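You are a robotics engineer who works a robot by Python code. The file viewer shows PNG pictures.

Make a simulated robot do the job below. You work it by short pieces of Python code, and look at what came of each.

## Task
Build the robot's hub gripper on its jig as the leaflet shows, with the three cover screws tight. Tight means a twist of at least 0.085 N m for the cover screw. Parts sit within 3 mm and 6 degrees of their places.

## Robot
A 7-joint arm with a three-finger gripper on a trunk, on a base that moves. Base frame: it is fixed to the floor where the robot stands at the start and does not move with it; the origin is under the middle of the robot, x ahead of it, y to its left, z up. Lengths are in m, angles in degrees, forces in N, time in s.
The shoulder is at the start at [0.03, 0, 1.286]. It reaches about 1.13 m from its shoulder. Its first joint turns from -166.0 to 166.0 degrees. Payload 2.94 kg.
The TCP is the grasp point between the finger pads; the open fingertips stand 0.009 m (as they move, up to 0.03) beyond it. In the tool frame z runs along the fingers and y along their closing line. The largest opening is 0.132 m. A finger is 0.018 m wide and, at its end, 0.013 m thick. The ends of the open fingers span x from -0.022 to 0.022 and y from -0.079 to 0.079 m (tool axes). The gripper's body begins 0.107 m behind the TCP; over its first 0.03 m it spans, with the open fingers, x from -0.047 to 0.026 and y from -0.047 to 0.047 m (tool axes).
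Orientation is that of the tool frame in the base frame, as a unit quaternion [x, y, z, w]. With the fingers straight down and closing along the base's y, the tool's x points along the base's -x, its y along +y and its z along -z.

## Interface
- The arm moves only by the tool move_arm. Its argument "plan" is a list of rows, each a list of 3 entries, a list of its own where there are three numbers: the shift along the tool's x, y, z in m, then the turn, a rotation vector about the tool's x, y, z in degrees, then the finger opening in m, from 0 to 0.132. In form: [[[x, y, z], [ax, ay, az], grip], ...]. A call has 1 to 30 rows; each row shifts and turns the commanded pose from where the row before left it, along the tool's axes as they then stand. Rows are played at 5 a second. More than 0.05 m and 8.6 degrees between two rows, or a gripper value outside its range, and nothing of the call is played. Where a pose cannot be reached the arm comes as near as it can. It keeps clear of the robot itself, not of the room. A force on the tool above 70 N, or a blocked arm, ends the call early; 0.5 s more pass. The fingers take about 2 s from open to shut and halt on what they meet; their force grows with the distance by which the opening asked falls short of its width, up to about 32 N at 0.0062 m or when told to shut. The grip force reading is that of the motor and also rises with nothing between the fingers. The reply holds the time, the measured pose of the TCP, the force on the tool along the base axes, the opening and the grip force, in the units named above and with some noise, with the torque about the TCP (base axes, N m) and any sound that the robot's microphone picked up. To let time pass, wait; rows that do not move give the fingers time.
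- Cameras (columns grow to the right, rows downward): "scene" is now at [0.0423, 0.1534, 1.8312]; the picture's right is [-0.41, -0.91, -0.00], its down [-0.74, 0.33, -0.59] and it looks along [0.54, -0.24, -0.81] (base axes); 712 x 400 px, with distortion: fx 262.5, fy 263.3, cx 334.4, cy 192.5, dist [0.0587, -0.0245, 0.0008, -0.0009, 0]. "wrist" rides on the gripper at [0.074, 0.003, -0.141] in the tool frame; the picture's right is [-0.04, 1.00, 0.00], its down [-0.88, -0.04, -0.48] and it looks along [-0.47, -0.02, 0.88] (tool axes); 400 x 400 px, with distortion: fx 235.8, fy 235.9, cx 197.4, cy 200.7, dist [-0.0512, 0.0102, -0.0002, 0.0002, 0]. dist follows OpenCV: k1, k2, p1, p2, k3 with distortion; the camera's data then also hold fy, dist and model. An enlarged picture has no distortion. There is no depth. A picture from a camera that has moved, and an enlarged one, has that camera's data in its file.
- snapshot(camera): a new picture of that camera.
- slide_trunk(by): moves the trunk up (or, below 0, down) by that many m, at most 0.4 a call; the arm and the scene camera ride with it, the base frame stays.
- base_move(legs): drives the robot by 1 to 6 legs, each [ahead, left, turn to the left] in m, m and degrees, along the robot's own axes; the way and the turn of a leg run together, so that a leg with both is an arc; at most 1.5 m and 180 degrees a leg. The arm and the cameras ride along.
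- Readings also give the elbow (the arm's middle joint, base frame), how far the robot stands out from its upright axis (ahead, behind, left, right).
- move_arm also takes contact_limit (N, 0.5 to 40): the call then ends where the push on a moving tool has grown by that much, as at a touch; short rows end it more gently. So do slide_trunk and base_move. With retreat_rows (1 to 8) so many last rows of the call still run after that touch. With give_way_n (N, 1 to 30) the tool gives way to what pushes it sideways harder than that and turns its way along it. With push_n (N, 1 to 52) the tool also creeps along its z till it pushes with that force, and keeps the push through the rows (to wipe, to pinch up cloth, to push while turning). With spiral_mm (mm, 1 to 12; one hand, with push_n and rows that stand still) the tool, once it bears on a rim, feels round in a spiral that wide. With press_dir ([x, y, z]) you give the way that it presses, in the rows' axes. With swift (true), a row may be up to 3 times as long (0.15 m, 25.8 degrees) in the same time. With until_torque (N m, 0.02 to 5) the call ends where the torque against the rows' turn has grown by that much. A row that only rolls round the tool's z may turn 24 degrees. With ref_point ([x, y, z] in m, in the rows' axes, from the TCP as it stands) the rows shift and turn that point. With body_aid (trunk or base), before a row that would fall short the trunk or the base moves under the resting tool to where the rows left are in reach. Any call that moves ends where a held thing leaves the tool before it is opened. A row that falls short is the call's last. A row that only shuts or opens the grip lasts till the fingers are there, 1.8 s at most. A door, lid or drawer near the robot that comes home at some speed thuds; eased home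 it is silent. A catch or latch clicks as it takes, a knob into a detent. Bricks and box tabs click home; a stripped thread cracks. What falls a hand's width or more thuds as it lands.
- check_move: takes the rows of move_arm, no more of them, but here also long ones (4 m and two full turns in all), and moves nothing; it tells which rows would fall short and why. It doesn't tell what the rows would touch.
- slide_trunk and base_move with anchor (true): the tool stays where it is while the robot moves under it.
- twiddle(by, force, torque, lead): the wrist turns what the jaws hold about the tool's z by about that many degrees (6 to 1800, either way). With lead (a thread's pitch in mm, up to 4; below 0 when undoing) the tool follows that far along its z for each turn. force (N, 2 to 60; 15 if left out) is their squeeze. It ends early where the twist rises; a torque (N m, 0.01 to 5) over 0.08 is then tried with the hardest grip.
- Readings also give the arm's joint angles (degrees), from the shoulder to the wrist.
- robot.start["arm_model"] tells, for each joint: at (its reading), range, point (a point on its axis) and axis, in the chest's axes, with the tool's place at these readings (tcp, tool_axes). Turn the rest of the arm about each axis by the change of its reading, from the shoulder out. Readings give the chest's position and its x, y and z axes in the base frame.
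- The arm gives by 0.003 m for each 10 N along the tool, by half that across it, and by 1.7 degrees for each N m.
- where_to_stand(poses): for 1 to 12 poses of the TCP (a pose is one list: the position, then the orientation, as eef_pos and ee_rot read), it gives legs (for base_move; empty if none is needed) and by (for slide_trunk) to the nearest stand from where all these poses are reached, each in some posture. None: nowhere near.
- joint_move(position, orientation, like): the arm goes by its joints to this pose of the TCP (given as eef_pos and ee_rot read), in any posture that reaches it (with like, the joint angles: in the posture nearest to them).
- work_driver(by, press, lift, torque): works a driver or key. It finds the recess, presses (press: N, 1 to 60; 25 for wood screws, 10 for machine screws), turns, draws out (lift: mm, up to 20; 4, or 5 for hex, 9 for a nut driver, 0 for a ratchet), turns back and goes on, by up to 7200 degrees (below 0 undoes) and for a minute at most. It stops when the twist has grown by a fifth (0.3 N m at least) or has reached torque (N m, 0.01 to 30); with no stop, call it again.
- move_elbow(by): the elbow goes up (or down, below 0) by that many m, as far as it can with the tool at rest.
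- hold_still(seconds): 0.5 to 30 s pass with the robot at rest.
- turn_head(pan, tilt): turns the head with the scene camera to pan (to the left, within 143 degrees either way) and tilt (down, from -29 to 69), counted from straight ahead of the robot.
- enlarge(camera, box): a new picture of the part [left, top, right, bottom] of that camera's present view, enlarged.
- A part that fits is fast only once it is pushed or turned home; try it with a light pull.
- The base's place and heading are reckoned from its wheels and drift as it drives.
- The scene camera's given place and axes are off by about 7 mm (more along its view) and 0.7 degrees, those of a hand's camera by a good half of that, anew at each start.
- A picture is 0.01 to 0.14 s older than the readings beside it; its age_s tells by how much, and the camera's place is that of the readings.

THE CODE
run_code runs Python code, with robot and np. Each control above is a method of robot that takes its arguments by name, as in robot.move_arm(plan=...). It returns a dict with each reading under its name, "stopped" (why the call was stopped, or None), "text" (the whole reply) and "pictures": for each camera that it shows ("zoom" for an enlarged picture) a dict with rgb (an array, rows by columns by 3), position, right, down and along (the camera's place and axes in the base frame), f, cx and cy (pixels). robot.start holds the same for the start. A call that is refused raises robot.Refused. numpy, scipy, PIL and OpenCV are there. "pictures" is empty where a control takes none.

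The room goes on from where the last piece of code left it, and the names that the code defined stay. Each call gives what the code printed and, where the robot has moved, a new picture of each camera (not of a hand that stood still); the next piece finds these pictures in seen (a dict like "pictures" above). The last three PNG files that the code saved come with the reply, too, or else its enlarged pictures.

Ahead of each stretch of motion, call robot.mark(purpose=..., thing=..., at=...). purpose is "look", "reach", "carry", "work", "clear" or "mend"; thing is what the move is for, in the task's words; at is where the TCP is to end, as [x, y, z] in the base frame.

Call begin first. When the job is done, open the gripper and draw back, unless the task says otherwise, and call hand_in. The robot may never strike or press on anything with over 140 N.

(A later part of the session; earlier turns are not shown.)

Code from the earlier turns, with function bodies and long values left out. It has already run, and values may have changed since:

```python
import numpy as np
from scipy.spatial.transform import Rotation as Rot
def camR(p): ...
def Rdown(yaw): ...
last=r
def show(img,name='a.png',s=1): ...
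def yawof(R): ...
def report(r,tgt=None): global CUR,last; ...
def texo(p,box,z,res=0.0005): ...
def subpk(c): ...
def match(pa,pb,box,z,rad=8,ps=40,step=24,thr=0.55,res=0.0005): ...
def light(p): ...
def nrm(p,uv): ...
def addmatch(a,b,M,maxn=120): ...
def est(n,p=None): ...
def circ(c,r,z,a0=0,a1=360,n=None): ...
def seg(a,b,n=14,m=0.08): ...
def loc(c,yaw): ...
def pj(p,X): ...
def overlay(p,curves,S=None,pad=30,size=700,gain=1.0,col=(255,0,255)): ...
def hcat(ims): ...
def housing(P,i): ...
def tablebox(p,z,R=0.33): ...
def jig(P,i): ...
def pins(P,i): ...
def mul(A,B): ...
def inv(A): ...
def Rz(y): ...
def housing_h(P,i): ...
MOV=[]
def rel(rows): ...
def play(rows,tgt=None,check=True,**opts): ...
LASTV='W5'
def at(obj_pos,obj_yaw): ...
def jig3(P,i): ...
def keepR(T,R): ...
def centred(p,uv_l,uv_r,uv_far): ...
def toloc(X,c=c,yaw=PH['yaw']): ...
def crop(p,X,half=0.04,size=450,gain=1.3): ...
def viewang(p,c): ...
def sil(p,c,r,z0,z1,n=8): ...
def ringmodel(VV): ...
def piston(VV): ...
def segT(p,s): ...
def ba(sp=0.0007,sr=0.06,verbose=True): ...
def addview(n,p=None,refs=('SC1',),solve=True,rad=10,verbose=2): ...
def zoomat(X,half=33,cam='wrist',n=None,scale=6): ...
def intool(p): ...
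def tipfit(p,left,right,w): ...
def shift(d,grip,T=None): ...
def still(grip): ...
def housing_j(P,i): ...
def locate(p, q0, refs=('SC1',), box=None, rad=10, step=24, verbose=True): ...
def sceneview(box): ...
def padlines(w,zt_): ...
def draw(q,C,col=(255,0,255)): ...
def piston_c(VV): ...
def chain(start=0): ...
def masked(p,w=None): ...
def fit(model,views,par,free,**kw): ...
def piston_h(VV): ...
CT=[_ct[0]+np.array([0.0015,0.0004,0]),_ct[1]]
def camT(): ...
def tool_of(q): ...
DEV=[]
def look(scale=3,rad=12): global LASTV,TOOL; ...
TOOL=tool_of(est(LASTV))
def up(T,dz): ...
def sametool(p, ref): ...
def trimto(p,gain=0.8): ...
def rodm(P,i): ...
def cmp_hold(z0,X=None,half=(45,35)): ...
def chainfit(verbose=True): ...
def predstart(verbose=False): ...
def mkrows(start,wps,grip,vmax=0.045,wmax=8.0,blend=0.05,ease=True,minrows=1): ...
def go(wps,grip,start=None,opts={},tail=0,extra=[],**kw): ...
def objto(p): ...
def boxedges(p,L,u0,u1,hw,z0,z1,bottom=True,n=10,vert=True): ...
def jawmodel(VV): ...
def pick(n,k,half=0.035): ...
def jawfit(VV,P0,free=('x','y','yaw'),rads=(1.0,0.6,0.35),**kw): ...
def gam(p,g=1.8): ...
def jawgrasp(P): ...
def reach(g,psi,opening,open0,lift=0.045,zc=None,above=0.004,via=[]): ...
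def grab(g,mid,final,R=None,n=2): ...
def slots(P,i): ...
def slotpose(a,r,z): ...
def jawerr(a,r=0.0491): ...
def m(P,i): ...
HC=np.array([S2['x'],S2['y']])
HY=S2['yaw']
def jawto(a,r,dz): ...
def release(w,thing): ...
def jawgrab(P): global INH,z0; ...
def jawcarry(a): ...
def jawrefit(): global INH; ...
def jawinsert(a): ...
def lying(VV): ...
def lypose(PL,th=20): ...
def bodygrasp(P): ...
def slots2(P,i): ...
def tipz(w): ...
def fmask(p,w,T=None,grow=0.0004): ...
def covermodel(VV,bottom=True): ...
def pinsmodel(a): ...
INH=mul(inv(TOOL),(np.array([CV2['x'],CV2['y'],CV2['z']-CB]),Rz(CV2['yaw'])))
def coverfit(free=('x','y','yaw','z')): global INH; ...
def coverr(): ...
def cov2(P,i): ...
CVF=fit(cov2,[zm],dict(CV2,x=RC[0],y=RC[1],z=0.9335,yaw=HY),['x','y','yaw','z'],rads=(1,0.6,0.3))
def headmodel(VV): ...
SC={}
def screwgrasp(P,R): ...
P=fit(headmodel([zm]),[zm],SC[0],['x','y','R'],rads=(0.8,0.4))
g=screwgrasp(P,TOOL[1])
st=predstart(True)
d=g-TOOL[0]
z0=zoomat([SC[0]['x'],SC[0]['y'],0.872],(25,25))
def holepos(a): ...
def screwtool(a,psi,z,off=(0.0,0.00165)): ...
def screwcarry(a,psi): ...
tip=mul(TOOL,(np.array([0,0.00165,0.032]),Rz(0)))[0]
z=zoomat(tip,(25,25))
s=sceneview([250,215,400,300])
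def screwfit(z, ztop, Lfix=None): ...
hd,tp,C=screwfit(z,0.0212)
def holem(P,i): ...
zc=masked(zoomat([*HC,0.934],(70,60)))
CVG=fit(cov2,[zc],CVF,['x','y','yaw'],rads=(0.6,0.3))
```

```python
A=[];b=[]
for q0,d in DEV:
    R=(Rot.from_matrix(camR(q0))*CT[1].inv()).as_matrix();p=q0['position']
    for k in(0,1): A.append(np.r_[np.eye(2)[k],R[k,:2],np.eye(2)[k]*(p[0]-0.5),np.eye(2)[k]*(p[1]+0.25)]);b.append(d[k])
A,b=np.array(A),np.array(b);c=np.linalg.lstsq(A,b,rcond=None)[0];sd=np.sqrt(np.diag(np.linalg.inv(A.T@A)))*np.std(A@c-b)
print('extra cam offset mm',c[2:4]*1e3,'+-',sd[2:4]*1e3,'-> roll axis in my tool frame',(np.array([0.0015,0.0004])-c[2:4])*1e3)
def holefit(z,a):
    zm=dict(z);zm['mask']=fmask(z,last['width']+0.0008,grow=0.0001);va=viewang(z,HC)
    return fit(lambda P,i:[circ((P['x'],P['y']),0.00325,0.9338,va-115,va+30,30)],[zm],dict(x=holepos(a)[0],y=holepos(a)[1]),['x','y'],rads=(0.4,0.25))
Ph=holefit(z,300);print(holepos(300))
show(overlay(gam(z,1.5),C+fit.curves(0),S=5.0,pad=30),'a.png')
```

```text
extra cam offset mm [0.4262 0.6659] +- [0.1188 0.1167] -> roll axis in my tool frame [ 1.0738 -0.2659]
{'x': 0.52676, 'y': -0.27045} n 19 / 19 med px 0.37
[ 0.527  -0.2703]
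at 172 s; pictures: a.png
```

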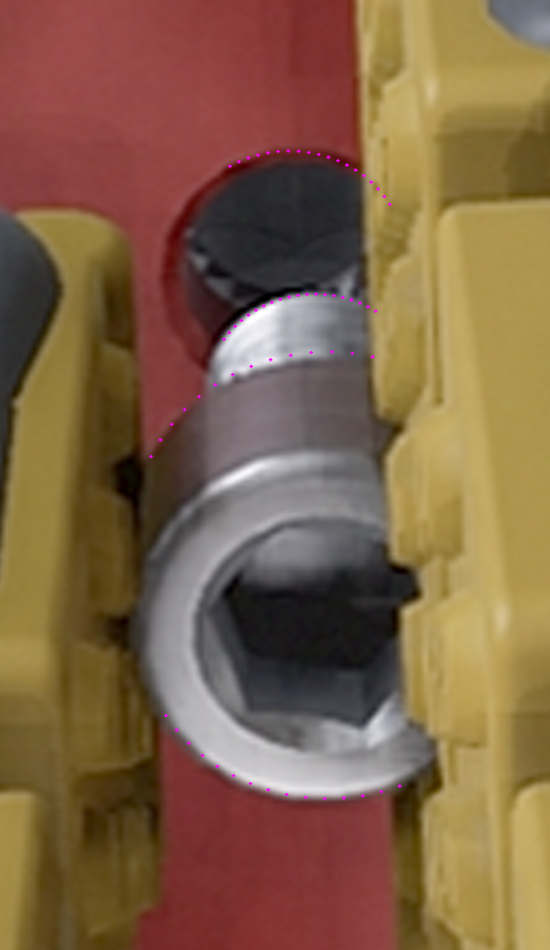

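```python
AX=np.array([0.00095,-0.00025,0]);CT[0]=CT[0]-AX;TOOL=tool_of(est(LASTV));hd=hd-AX;tp=tp-AX
CZ=0.9342
def settip(hd,tp):
    global INH;INH=(np.r_[(hd[:2]+2*tp[:2])/3,hd[2]+0.016],Rot.identity())
settip(hd,tp);HP300=np.array([0.5267,-0.2702])
def tiperr(H): e=mul(TOOL,INH)[0]-[*H,CZ];print('tip off mm',np.round(e*1e3,2));return e
def screwinsert(H):
    e=tiperr(H)
    go([objto([*H,CZ+0.0018])],0.0,vmax=0.0016,ease=False);look();e=tiperr(H)
    if np.linalg.norm(e[:2])>0.0007:
        go([objto([*H,CZ+0.001])],0.0,vmax=0.0006,ease=False);look();e=tiperr(H)
    go([objto([*H,CZ+e[2]-0.0005]),objto([*H,CZ-0.0072])],0.0,vmax=0.0009,blend=0.0003,ease=False,opts=dict(contact_limit=4));look();MOV[-1]['loaded']=True;return tiperr(H)
e=screwinsert(HP300)
z=zoomat(mul(TOOL,INH)[0],(25,25));show(gam(z,1.5),'a.png',2.2)
```

```text
tip off mm [-0.63 -0.34  7.46]
pred-now mm [-0.11 -0.09  0.19] [ 0.02 -0.04  0.02]
t 173.2 tcp [ 0.5288 -0.2718  0.9719] yaw,lean [109.97  -0.01  -0.03] | read [0.5289, -0.2711, 0.9728] F [0.5, -0.5, 0.8] M [0.01, 0.0, 0.01] w 0.0064 gf 31.4 stop: None
    ["joints allow a turn about the tool's z of: [270.0, -70.0]"]
W67 TOOL [ 0.5283 -0.2709  0.9727] [110.    -0.11  -0.03] err mm [ 0.03 -0.94 -0.49] deg [-0.05  0.1  -0.  ] dev [ 0.1 -1.3  0.9]
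tip off mm [-0.   -0.95  1.31]
pred-now mm [-0.02  0.19  0.13] [ 0.05 -0.08  0.02]
t 174.0 tcp [ 0.5278 -0.2704  0.9729] yaw,lean [109.92   0.02  -0.01] | read [0.529, -0.2702, 0.9721] F [0.5, 0.6, 0.0] M [0.0, 0.02, 0.0] w 0.0064 gf 31.6 stop: None
    ["joints allow a turn about the tool's z of: [270.0, -70.0]"]
W68 TOOL [ 0.5284 -0.2702  0.9724] [109.99  -0.06  -0.03] err mm [ 0.04 -0.31  0.04] deg [-0.05  0.03 -0.03] dev [ 1.1 -1.9 -0.3]
tip off mm [ 0.08 -0.31  1.04]
pred-now mm [-0.02  0.16  0.04] [ 0.04 -0.03  0.03]
t 176.3 tcp [ 0.5293 -0.2708  0.9655] yaw,lean [109.92   0.1   -0.11] | read [0.528, -0.2704, 0.9654] F [1.9, -2.5, -1.3] M [-0.06, -0.02, 0.02] w 0.0064 gf 31.8 stop: stopped in row 9: the force on the tool changed by as much as was asked; the commanded pose now lies on the row's line, as far along as the tool got
    ["joints allow a turn about the tool's z of: [270.0, -70.0]", "stopped in row 9: the force on the tool changed by as much as was asked; the commanded pose now lies on the row's line, as far along as the tool got"]
W69 TOOL [ 0.5281 -0.2699  0.9657] [109.97   0.06  -0.12] err mm [-0.18  0.03  1.53] deg [-0.13 -0.1  -0.05] dev [-0.8 -1.2  0.4]
tip off mm [-0.1  -0.03 -5.67]
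at 176 s; pictures: scene, wrist, a.png
```

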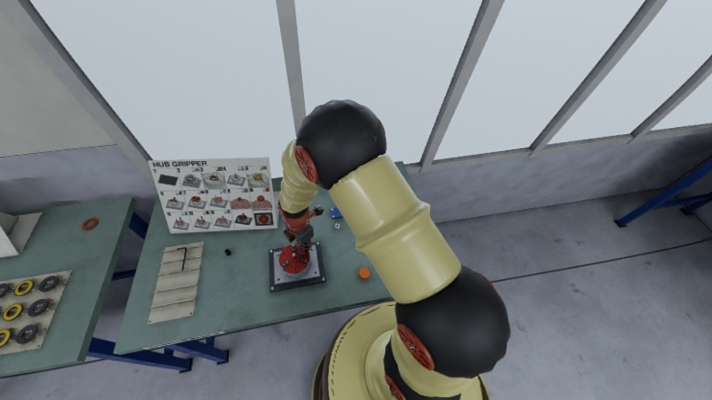

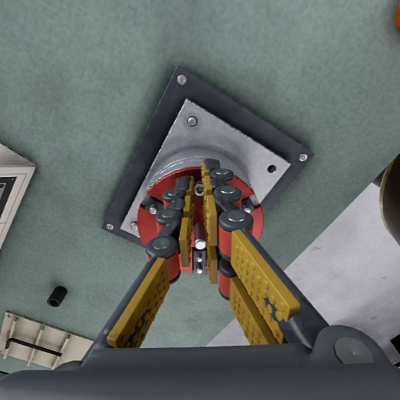

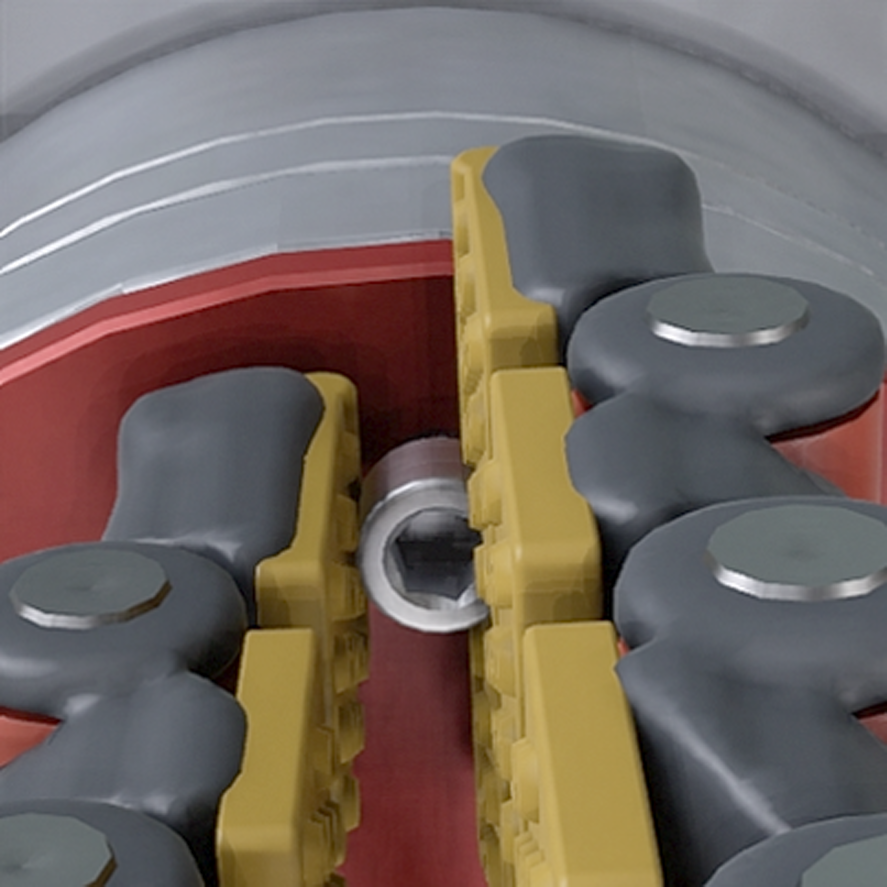

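```python
robot.mark(purpose='work',thing='cover screw',at=TOOL[0].tolist())
def startthread(total=240):
    ref=[float(hd[0]),float(hd[1]),0.0]
    try:
        rows=[[[0,0,0],[0,0,16],0.0]]*(total//16)
        r=robot.move_arm(plan=rows,ref_point=ref,push_n=3,until_torque=0.1)
    except robot.Refused as ex:
        print('refused',ex);rows=[[[0,0,0],[0,0,8],0.0]]*(total//8)
        r=robot.move_arm(plan=rows,ref_point=ref,push_n=3,until_torque=0.1)
    MOV.append(dict(rel=(np.zeros(3),Rot.identity()),tgt=None,before=LASTV,stopped=r['stopped'],q=r['joint angles'],opts={},rows=rows,rebase=True));report(r)
startthread()
w=look();tiperr(HP300)
z=zoomat(mul(TOOL,INH)[0],(25,25));show(gam(z,1.5),'a.png',2.2)
```

```text
t 179.9 tcp [ 0.5266 -0.2688  0.965 ] yaw,lean [-130.23    0.48   -0.3 ] | read [0.5249, -0.2692, 0.9641] F [2.5, -4.6, 3.4] M [-0.06, -0.13, -0.04] w 0.0064 gf 32.1 stop: None
    ["joints allow a turn about the tool's z of: [30.0, -310.0]"]
W70 TOOL [ 0.5254 -0.2691  0.965 ] [-130.29    0.49   -0.3 ]  dev [ 0.7 -1.8  0.2]
tip off mm [ 0.04 -0.28 -6.42]
at 180 s; pictures: scene, wrist, a.png
```

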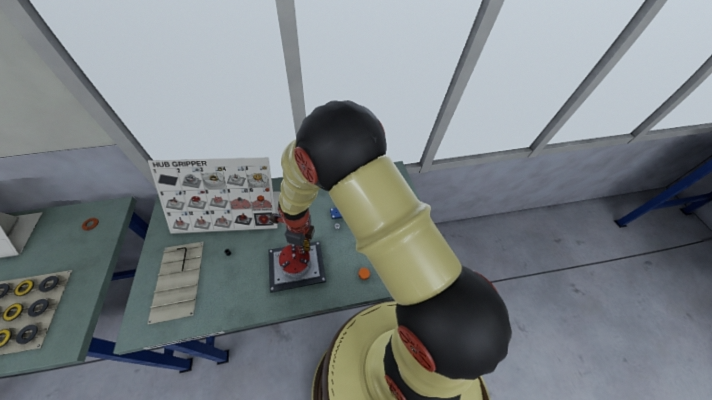

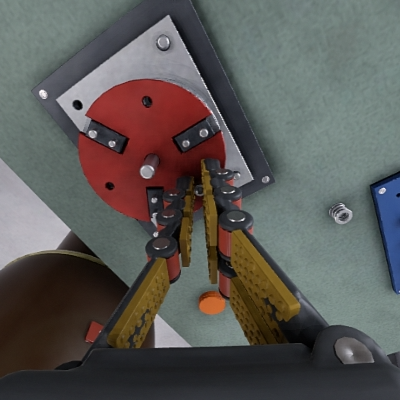

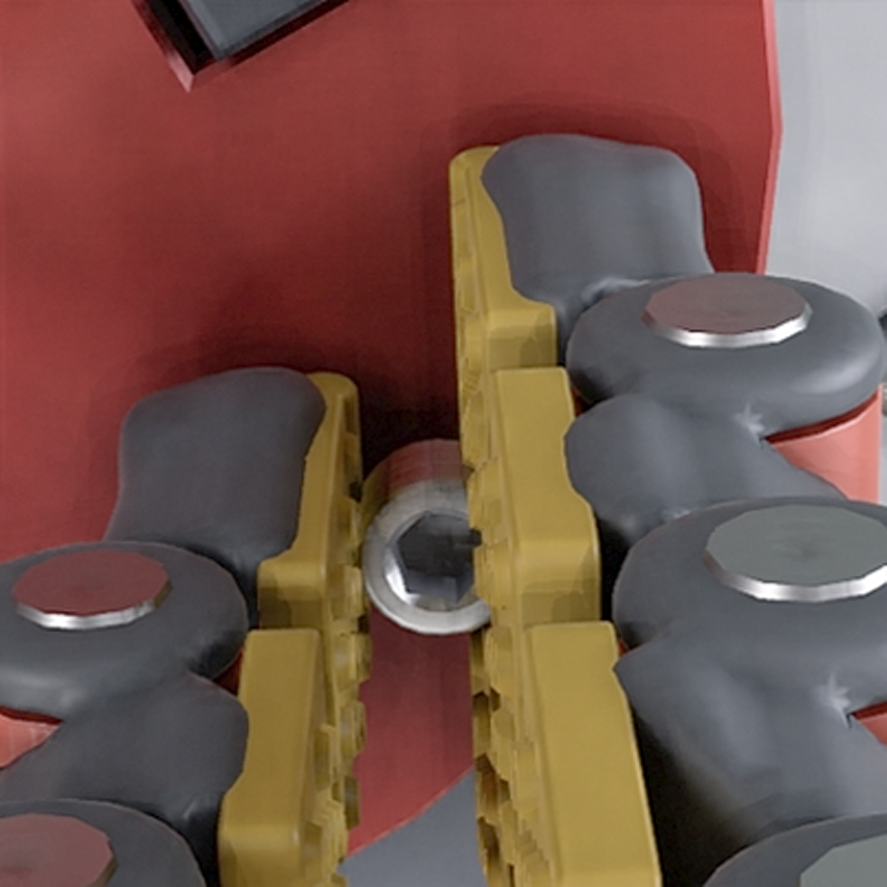

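```python
def centre_on(H,z,psi):
    st=(TOOL[0]-np.array([*(np.array(last['force'][:2])*0.00012),last['force'][2]*0.0003]),Rdown(yawof(TOOL[1])[0]))
    rows=[[[0,0,0],[0,0,0],0.015]]+mkrows(st,[(np.r_[H,z],Rdown(psi))],0.015,ease=False,minrows=2)
    play(rows,(np.r_[H,z],Rdown(psi)));MOV[-1]['rebase']=True
centre_on(np.array([0.5269,-0.2703]),0.9655,yawof(TOOL[1])[0])
w=look();z=zoomat([*HP300,0.942],(25,25));show(gam(z,1.5),'a.png',2.2)
zm=masked(z);Ps=fit(headmodel([zm]),[zm],dict(x=HP300[0],y=HP300[1],z=0.9438,R=0.00493,h=0.0062),['x','y'],rads=(0.8,0.4))
```

```text
t 182.2 tcp [ 0.5276 -0.2701  0.9654] yaw,lean [-129.91    0.14    0.22] | read [0.5266, -0.2715, 0.9658] F [-0.2, 0.1, 0.2] M [0.01, 0.03, -0.02] w 0.0149 gf 0.1 stop: None
    ["joints allow a turn about the tool's z of: [30.0, -310.0]"]
W71 TOOL [ 0.5267 -0.2698  0.9651] [-129.85    0.15    0.06] err mm [-0.24  0.47 -0.35] deg [ 0.06 -0.15  0.45] dev [ 0.7 -0.8 -0.2]
{'x': 0.5266, 'y': -0.2706} n 42 / 42 med px 0.41
at 182 s; pictures: scene, wrist, a.png
```

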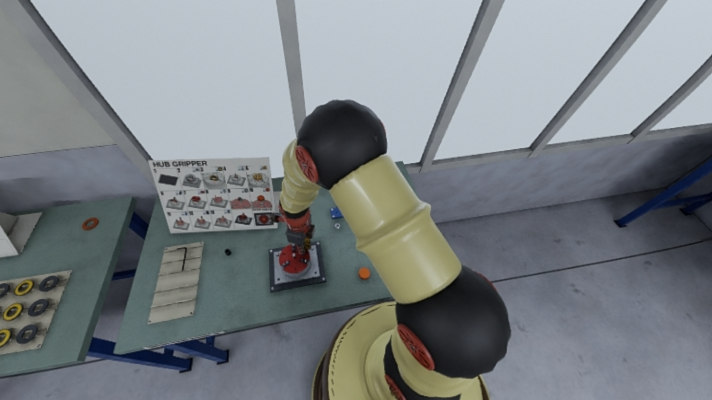

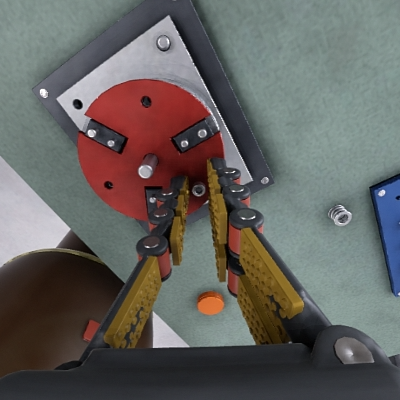

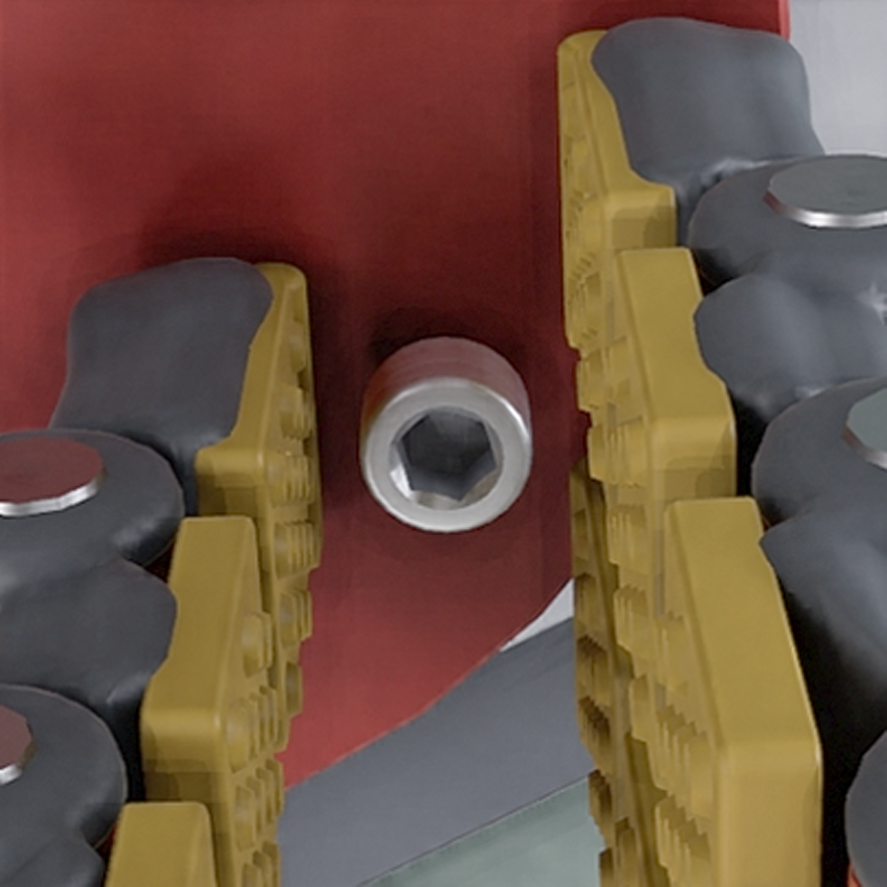

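```python
def twid(by,**kw):
    r=robot.twiddle(by=by,**kw);MOV.append(dict(rel=(np.zeros(3),Rot.identity()),tgt=None,before=LASTV,stopped=None,q=r['joint angles'],opts={},rows=[],rebase=True));report(r);print(r['joint angles'],[k for k in r if k not in robot.start]);return r
def headz(H,z0):
    z=zoomat([*H,z0-0.002],(25,25));zm=masked(z);va=viewang(z,H)
    P=fit(lambda P,i:headmodel([zm])(dict(P,x=H[0]-P['s']*np.sin(np.radians(va)),y=H[1]+P['s']*np.cos(np.radians(va))),i),[zm],dict(s=0,z=z0,R=0.00493,h=0.0062),['s','z'],rads=(1.2,0.6,0.3))
    print('head top above cover mm',round((P['z']-CZ)*1e3,2));show(overlay(gam(z,1.5),fit.curves(0),S=2.5,pad=110),'a.png');return P['z'],z
print(headz(holepos(300),0.944)[0])
r=twid(720,force=15,torque=0.13,lead=0.15)
w=look();headz(holepos(300),0.942)
```

```text
{'s': 8e-05, 'z': 0.94478} n 42 / 42 med px 0.6
head top above cover mm 10.58
0.944782846208956
t 227.8 tcp [ 0.5263 -0.2699  0.9654] yaw,lean [-129.99   -0.49    0.3 ] | read [0.5251, -0.27, 0.9651] F [-0.5, 0.3, -0.7] M [-0.02, 0.02, -0.01] w 0.013 gf 0.0 stop: None
    ['mean force: [-0.31, 0.42, -0.08]', 'fingers rolled: 720.0', 'strokes: 5']
[-12.2, 10.7, 43.7, 102.6, 1.1, 23.4, 140.9] ['mean force', 'fingers rolled', 'strokes']
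W72 TOOL [ 0.5258 -0.2694  0.9651] [-129.95   -0.55    0.23]  dev [ 1.4 -0.8 -0.3]
{'s': 4e-05, 'z': 0.94279} n 32 / 32 med px 0.64
head top above cover mm 8.59
at 228 s; pictures: scene, wrist, a.png
```

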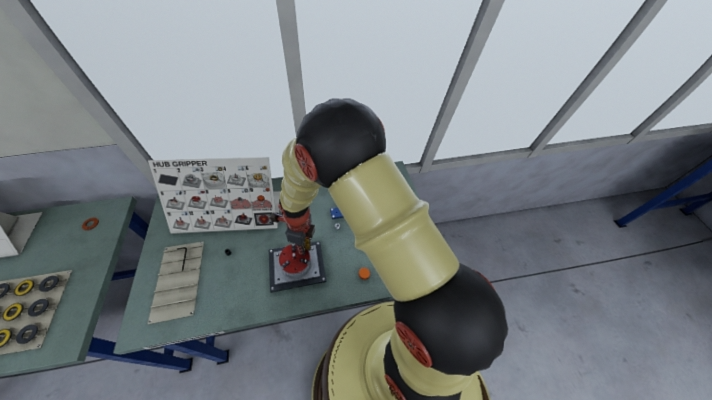

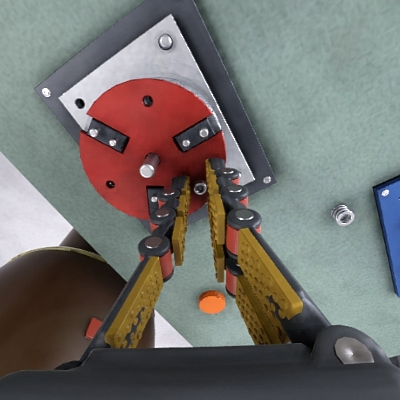

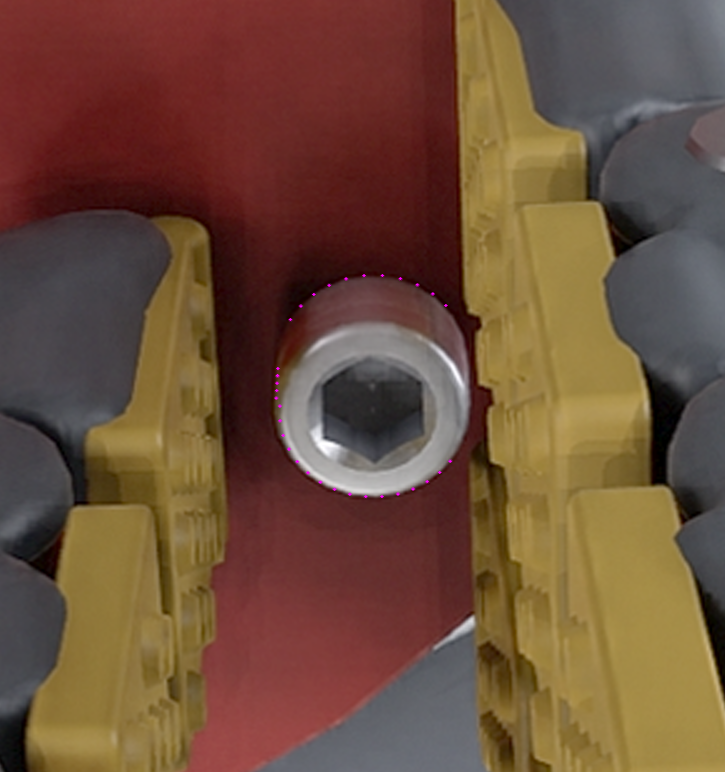

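```python
import inspect
H=holepos(300)
robot.mark(purpose='work',thing='cover screw',at=[float(H[0]),float(H[1]),0.9645])
r=twid(1260,force=15,torque=0.13,lead=0.15)
print(r['text'])
look();hz,z=headz(H,CZ+0.0066)
```

```text
t 268.4 tcp [ 0.527  -0.2712  0.9652] yaw,lean [-19.24  -0.59   0.03] | read [0.526, -0.2724, 0.964] F [0.9, -0.6, 0.1] M [-0.03, -0.01, 0.0] w 0.013 gf 0.1 stop: the twist at the wrist rose to the torque asked for
    ['mean force: [0.04, -0.84, -0.49]', 'fingers rolled: 475.0', 'strokes: 5', 'stopped: the twist at the wrist rose to the torque asked for']
[-12.1, 10.6, 43.8, 102.4, 0.4, 23.5, 30.8] ['mean force', 'fingers rolled', 'strokes']
time_s: 268.4
eef_pos: [0.526, -0.2724, 0.964]
ee_rot: [0.167, 0.986, -0.001, -0.004]
force: [0.9, -0.6, 0.1]
mean force: [0.04, -0.84, -0.49]
moment: [-0.03, -0.01, 0.0]
width: 0.013
gripper_force: 0.1
joint angles: [-12.1, 10.6, 43.8, 102.4, 0.4, 23.5, 30.8]
elbow: [0.3264, -0.3155, 1.5985]
trunk travel left (down, up): [-0.347, 0.193]
robot x, y, heading: [0.0542, -0.3675, -0.3]
stands out: [0.531, 0.301, 0.277, 0.27]
chest position: [0.0608, -0.3637, 1.2822]
chest axes: [[1.0, -0.0034, -0.004], [0.0034, 1.0, -0.0017], [0.004, 0.0017, 1.0]]
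head pan, tilt: [-24.1, 53.8]
fingers rolled: 475.0
strokes: 5
stopped: the twist at the wrist rose to the torque asked for
W73 TOOL [ 0.5264 -0.2717  0.9652] [-19.3   -0.55   0.03]  dev [-0.2 -0.9  0.1]
{'s': -5e-05, 'z': 0.9407} n 32 / 32 med px 0.3
head top above cover mm 6.5
at 268 s; pictures: scene, wrist, a.png
```

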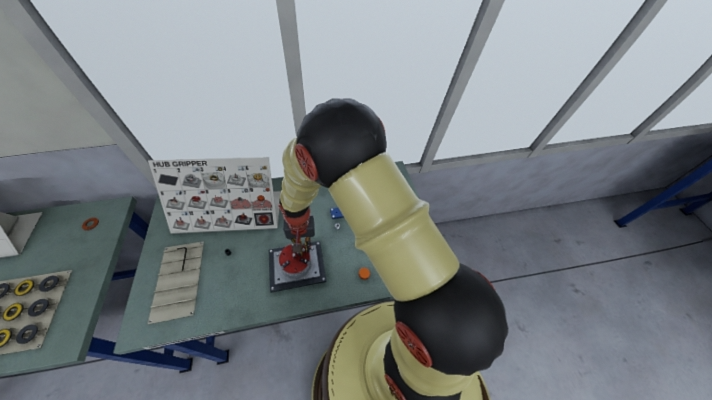

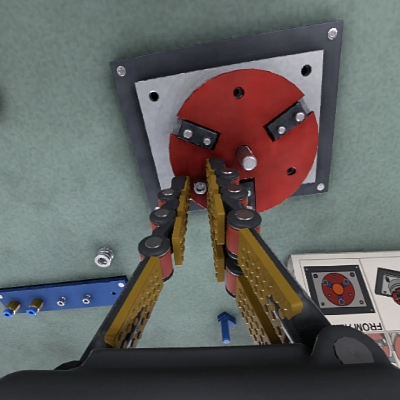

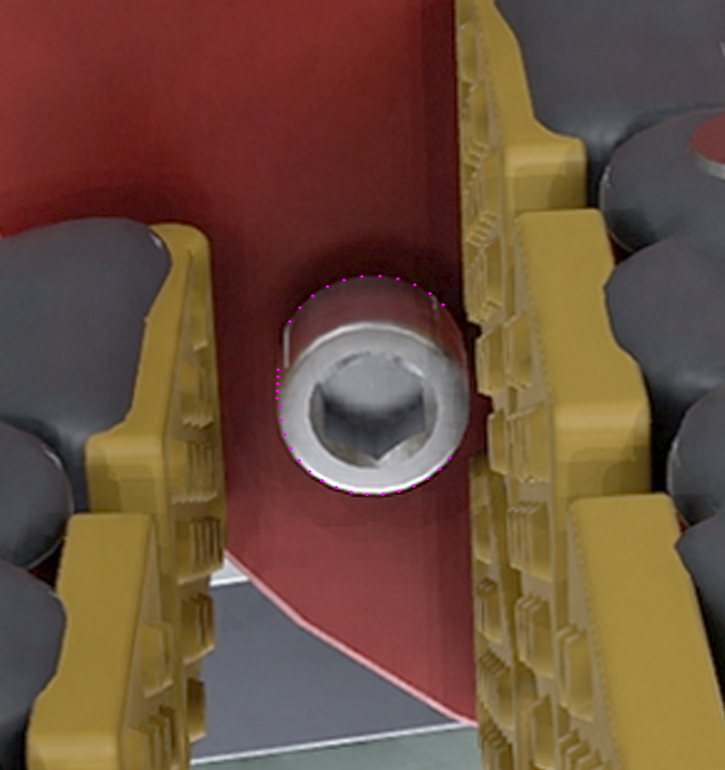

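```python
GRV=np.array([-0.00025,0.00165,0])
def screwgrasp(P,R): return np.array([P['x'],P['y'],0.8992])-R.apply(GRV)*[1,1,0]
def screwtool(a,psi,z,off=GRV):
    R=Rdown(psi);return (np.r_[holepos(a),z]-R.apply([off[0],off[1],0])*[1,1,0],R)
print(SC)
HEAD1=(LASTV,z)
P=SC[1];g=screwgrasp(P,Rdown(20))
robot.mark(purpose='reach',thing='cover screw',at=g.tolist())
reach(g,20,0.02,0.013,lift=0.05,above=0.005)
look()
z=zoomat([P['x'],P['y'],0.875],(25,25));zm=masked(z)
Ps=fit(headmodel([zm]),[zm],dict(P),['x','y'],rads=(2.0,1.2,0.6,0.3))
print(Ps, (screwgrasp(Ps,TOOL[1])-TOOL[0])*1e3)
show(overlay(gam(z,1.5),fit.curves(0),S=2.5,pad=110),'a.png')
```

```text
{0: {'x': np.float64(0.6679955882102245), 'y': np.float64(-0.46085473097311075), 'z': np.float64(0.8776681332835651), 'R': np.float64(0.004923814246569886), 'h': np.float64(0.006196914362416444)}, 2: {'x': np.float64(0.6504500297555148), 'y': np.float64(-0.5389483945794223), 'z': np.float64(0.8776671352566444), 'R': np.float64(0.004864713704254724), 'h': np.float64(0.006323843903957433)}, 1: {'x': np.float64(0.6593213491502163), 'y': np.float64(-0.4999656030977767), 'z': np.float64(0.8776115068569166), 'R': np.float64(0.004888615942556196), 'h': np.float64(0.006294088489966057)}}
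pred-now mm [0. 0. 0.] [ 0. -0. -0.]
t 272.1 tcp [ 0.6605 -0.4995  0.9045] yaw,lean [19.86 -0.15  0.02] | read [0.6588, -0.5012, 0.905] F [-0.8, 1.2, 0.5] M [0.01, 0.0, -0.01] w 0.0201 gf 0.1 stop: None
    ["joints allow a turn about the tool's z of: [200.0, -130.0]"]
W74 TOOL [ 0.6595 -0.5007  0.9041] [19.86 -0.13  0.07] err mm [-0.14  0.88 -0.11] deg [ 0.07  0.13 -0.14] dev [-1.  -2.2 -0.3]
{'x': 0.65916, 'y': -0.4998} n 42 / 42 med px 0.21
{'x': np.float64(0.6591558495920876), 'y': np.float64(-0.4997982087162794), 'z': np.float64(0.8776115068569166), 'R': np.float64(0.004888615942556196), 'h': np.float64(0.006294088489966057)} [-0.0264 -0.7182 -4.8917]
at 272 s; pictures: scene, wrist, a.png
```

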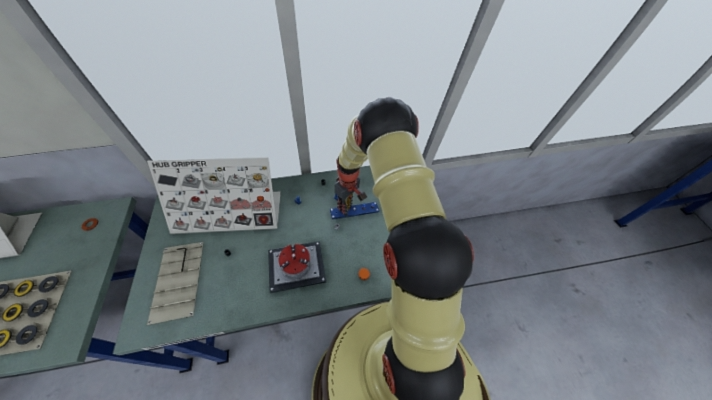

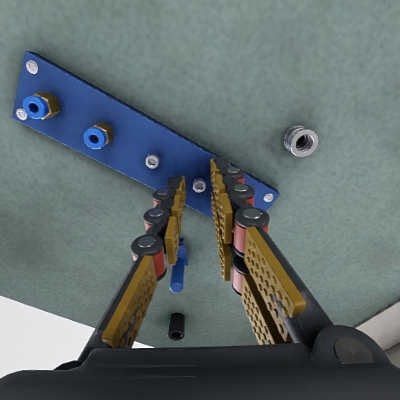

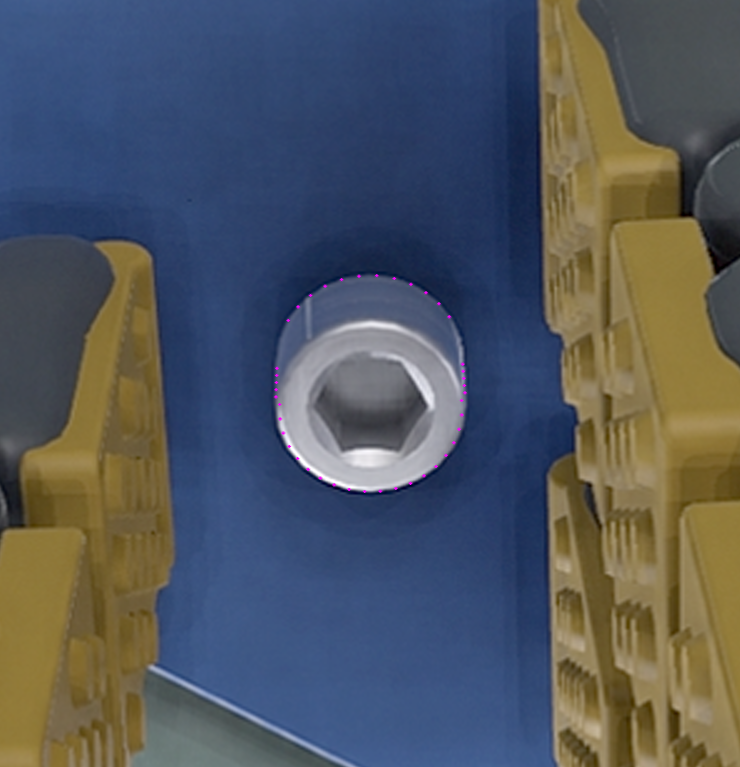

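```python
g=screwgrasp(Ps,TOOL[1])
grab(g,0.015,0.0)
look();ZG=TOOL[0][2]
print('screw in tool',np.round(mul(inv(TOOL),(np.array([Ps['x'],Ps['y'],Ps['z']]),Rz(0)))[0]*1e3,2))
z=zoomat([Ps['x'],Ps['y'],0.875],(25,25));show(gam(z,1.5)['rgb'],'a.png',2.5) if isinstance(gam(z,1.5),dict) else None
```

```text
pred-now mm [-0.12 -0.57 -0.1 ] [-0.03 -0.07  0.07]
t 273.5 tcp [ 0.6607 -0.5007  0.8987] yaw,lean [19.81  0.14 -0.12] | read [0.6594, -0.5004, 0.8997] F [-0.4, 0.6, -0.5] M [-0.01, -0.01, 0.01] w 0.0069 gf 32.3 stop: None
    ["joints allow a turn about the tool's z of: [200.0, -130.0]"]
W75 TOOL [ 0.66   -0.5009  0.8988] [19.86  0.05 -0.1 ] err mm [ 0.57  0.53 -0.38] deg [-0.13 -0.12 -0.07] dev [-0.4 -1.2  0.3]
screw in tool [ 0.47  1.39 21.21]
at 274 s; pictures: scene, wrist, a.png
```

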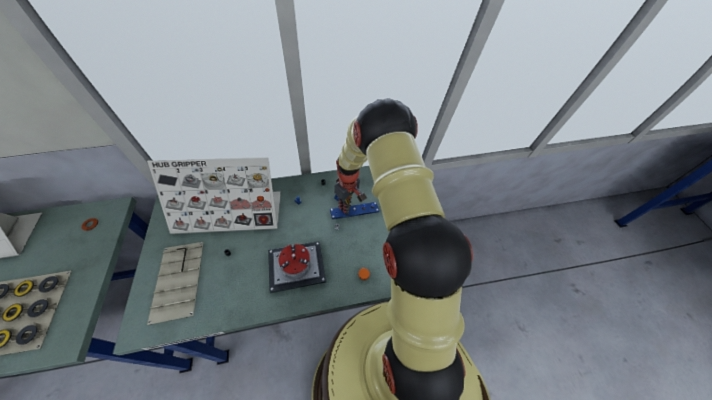

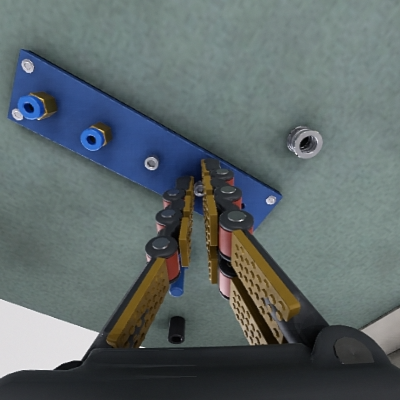

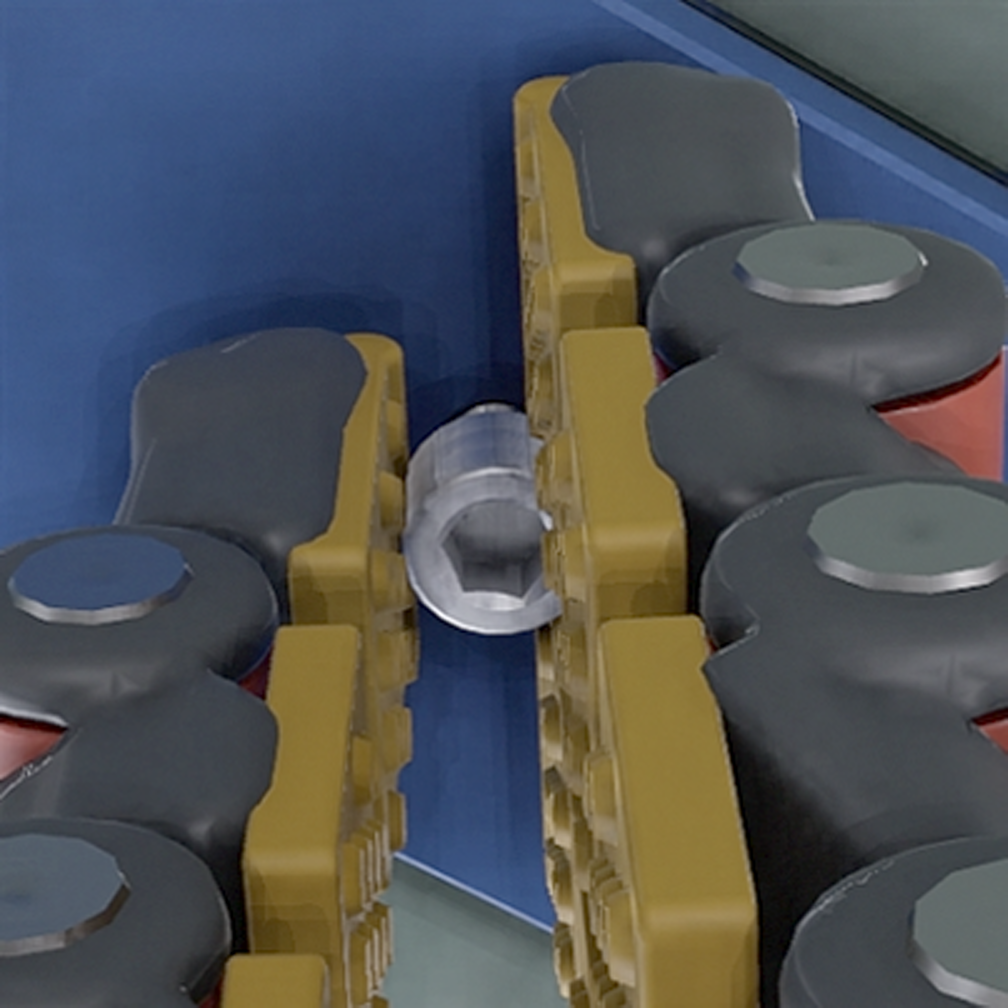

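```python
screwcarry(60,110)
look()
H=holepos(60)
z=zoomat(mul(TOOL,(np.array([0,0.0017,0.031]),Rz(0)))[0],(28,28))
hd,tp,C=screwfit(z,ZG-0.8777);settip(hd,tp);tiperr(H)
show(overlay(gam(z,1.5),C,S=2.5,pad=150),'a.png')
```

```text
pred-now mm [-0.11 -0.15  0.1 ] [0.09 0.08 0.04]
t 279.0 tcp [ 0.5462 -0.2021  0.9805] yaw,lean [109.82  -0.15   0.11] | read [0.5442, -0.2017, 0.9812] F [0.7, -0.2, 0.1] M [0.04, 0.01, 0.0] w 0.0069 gf 32.1 stop: None
    ["joints allow a turn about the tool's z of: [260.0, -80.0]"]
W76 TOOL [ 0.5444 -0.2012  0.9791] [109.84  -0.26   0.12] err mm [ 0.06 -0.55  0.06] deg [ 0.12  0.26 -0.16] dev [-1.2 -1.4 -1.3]
{'x': 0.54253, 'y': -0.20135, 'L': 0.00997} n 55 / 55 med px 0.53
{'dx': 0.00019, 'dy': 9e-05} n 55 / 55 med px 0.22
head in tool [-0.44  1.68 21.12] tip in tool [-0.41  1.41 37.29]
tip off mm [-0.03 -0.26  7.75]
at 279 s; pictures: scene, wrist, a.png
```

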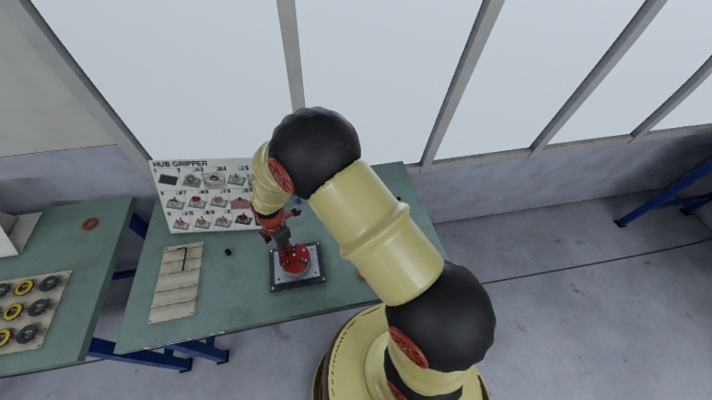

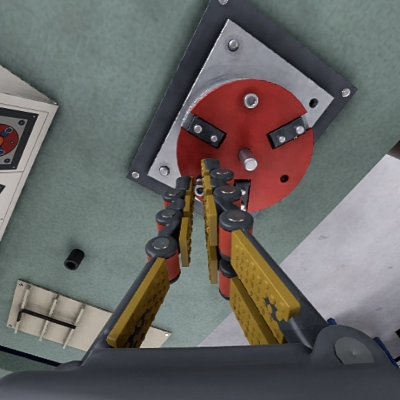

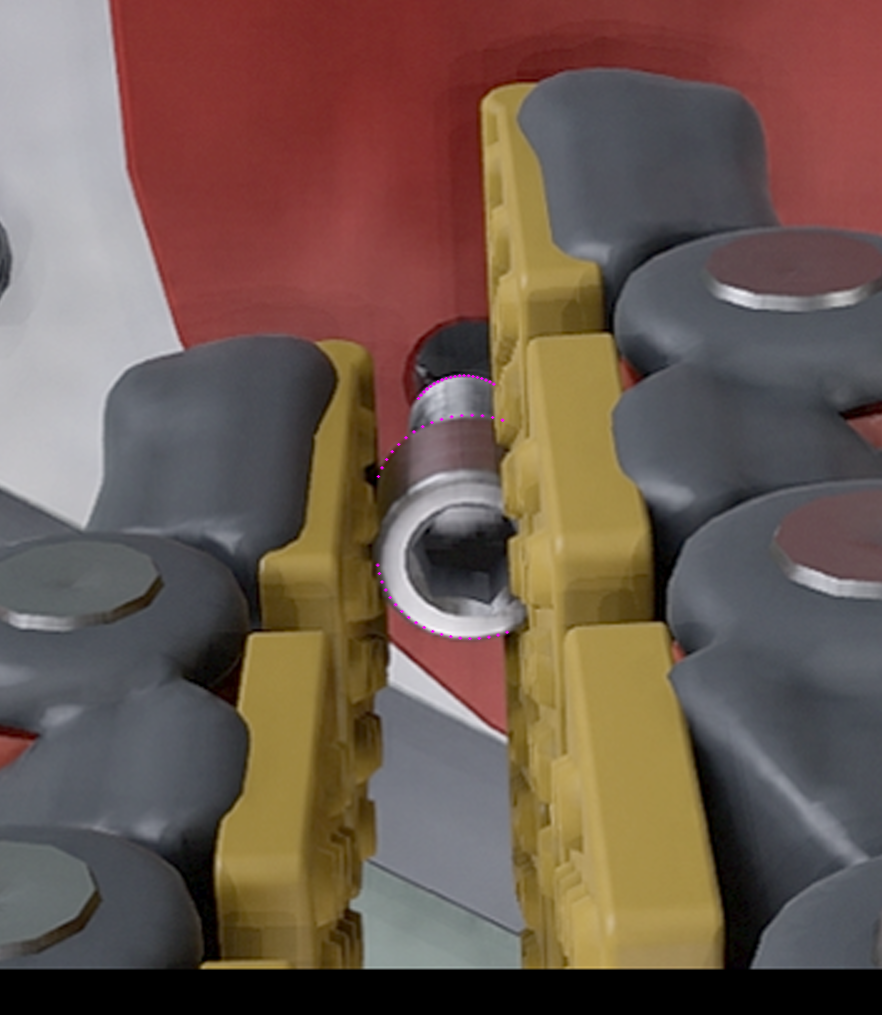

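```python
H1=holepos(300)
za=zoomat([*H1,CZ+0.004],(25,25));zb=masked(HEAD1[1])
VV=[za,zb]
P1=fit(headmodel(VV),VV,dict(x=H1[0],y=H1[1],z=CZ+0.0065,R=0.00493,h=0.0062),['x','y','z'],rads=(1.2,0.6,0.3))
print((np.array([P1['x'],P1['y'],P1['z']])-[*H1,CZ])*1e3)
show(overlay(gam(za,1.5),fit.curves(0),S=2.5,pad=110),'a.png')
zm=dict(z);zm['mask']=fmask(z,last['width']+0.0008,grow=0.0001)
va=viewang(z,H)
Ph=fit(lambda P,i:[circ((P['x'],P['y']),0.0033,CZ,va-70,va+70,24)],[zm],dict(x=H[0],y=H[1]),['x','y'],rads=(0.8,0.5,0.3))
print((np.array([Ph['x'],Ph['y']])-H)*1e3)
show(overlay(gam(z,1.5),fit.curves(0),S=2.5,pad=150),'b.png')
```

```text
{'x': 0.52678, 'y': -0.27027, 'z': 0.94108} n 57 / 57 med px 0.5
[-0.2139  0.0101  6.8822]
{'x': 0.54246, 'y': -0.20118} n 19 / 19 med px 0.21
[-0.2015 -0.1559]
at 279 s; pictures: a.png, b.png
```

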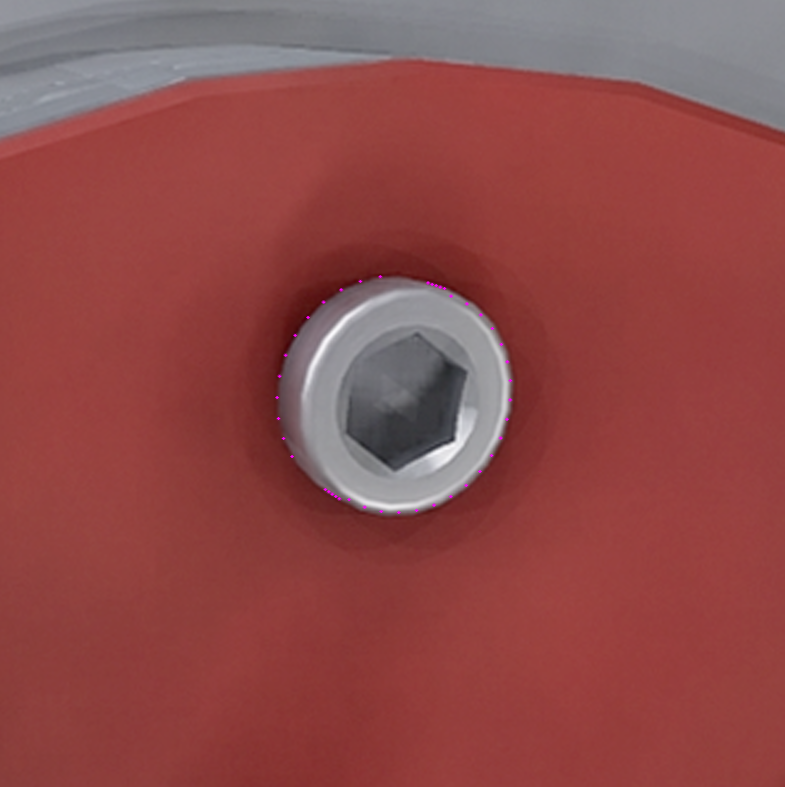

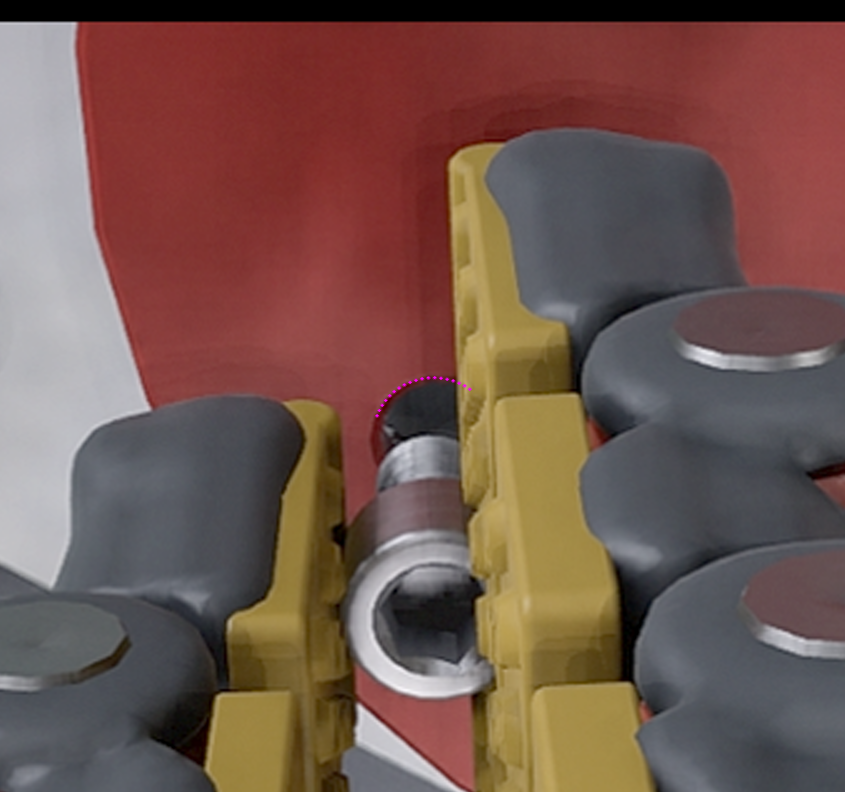

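```python
Ha=H+[-0.0002,-0.0001]
e=screwinsert(Ha)
z=zoomat([*H,CZ+0.008],(28,28));show(gam(z,1.5)['rgb'],'a.png',2.5)
```

```text
tip off mm [ 0.17 -0.16  7.75]
pred-now mm [-0.01  0.2   0.16] [-0.09 -0.19  0.12]
t 280.1 tcp [ 0.5449 -0.2036  0.9736] yaw,lean [109.85  -0.18   0.11] | read [0.5445, -0.2016, 0.9734] F [1.1, 0.9, -0.4] M [-0.01, 0.02, -0.02] w 0.0069 gf 32.0 stop: None
    ["joints allow a turn about the tool's z of: [260.0, -80.0]"]
W77 TOOL [ 0.5439 -0.2015  0.9733] [109.85  -0.26   0.1 ] err mm [-0.26 -0.46  0.14] deg [ 0.07  0.2  -0.11] dev [-0.6 -0.1 -0.2]
tip off mm [-0.27 -0.47  1.94]
pred-now mm [0.07 0.1  0.  ] [-0.06 -0.16  0.09]
t 283.0 tcp [ 0.5446 -0.2016  0.966 ] yaw,lean [109.82  -0.27   0.19] | read [0.5434, -0.2009, 0.9657] F [-0.1, 3.7, 0.0] M [0.01, 0.06, -0.01] w 0.0065 gf 31.9 stop: stopped in row 11: the force on the tool changed by as much as was asked; the commanded pose now lies on the row's line, as far along as the tool got
    ["joints allow a turn about the tool's z of: [260.0, -80.0]", "stopped in row 11: the force on the tool changed by as much as was asked; the commanded pose now lies on the row's line, as far along as the tool got"]
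W78 TOOL [ 0.544  -0.2009  0.9655] [109.83  -0.33   0.19] err mm [-0.17  0.16  1.39] deg [ 0.15  0.23 -0.11] dev [-0.1 -1.4 -0.4]
tip off mm [-0.22  0.22 -5.81]
at 283 s; pictures: scene, wrist, a.png
```

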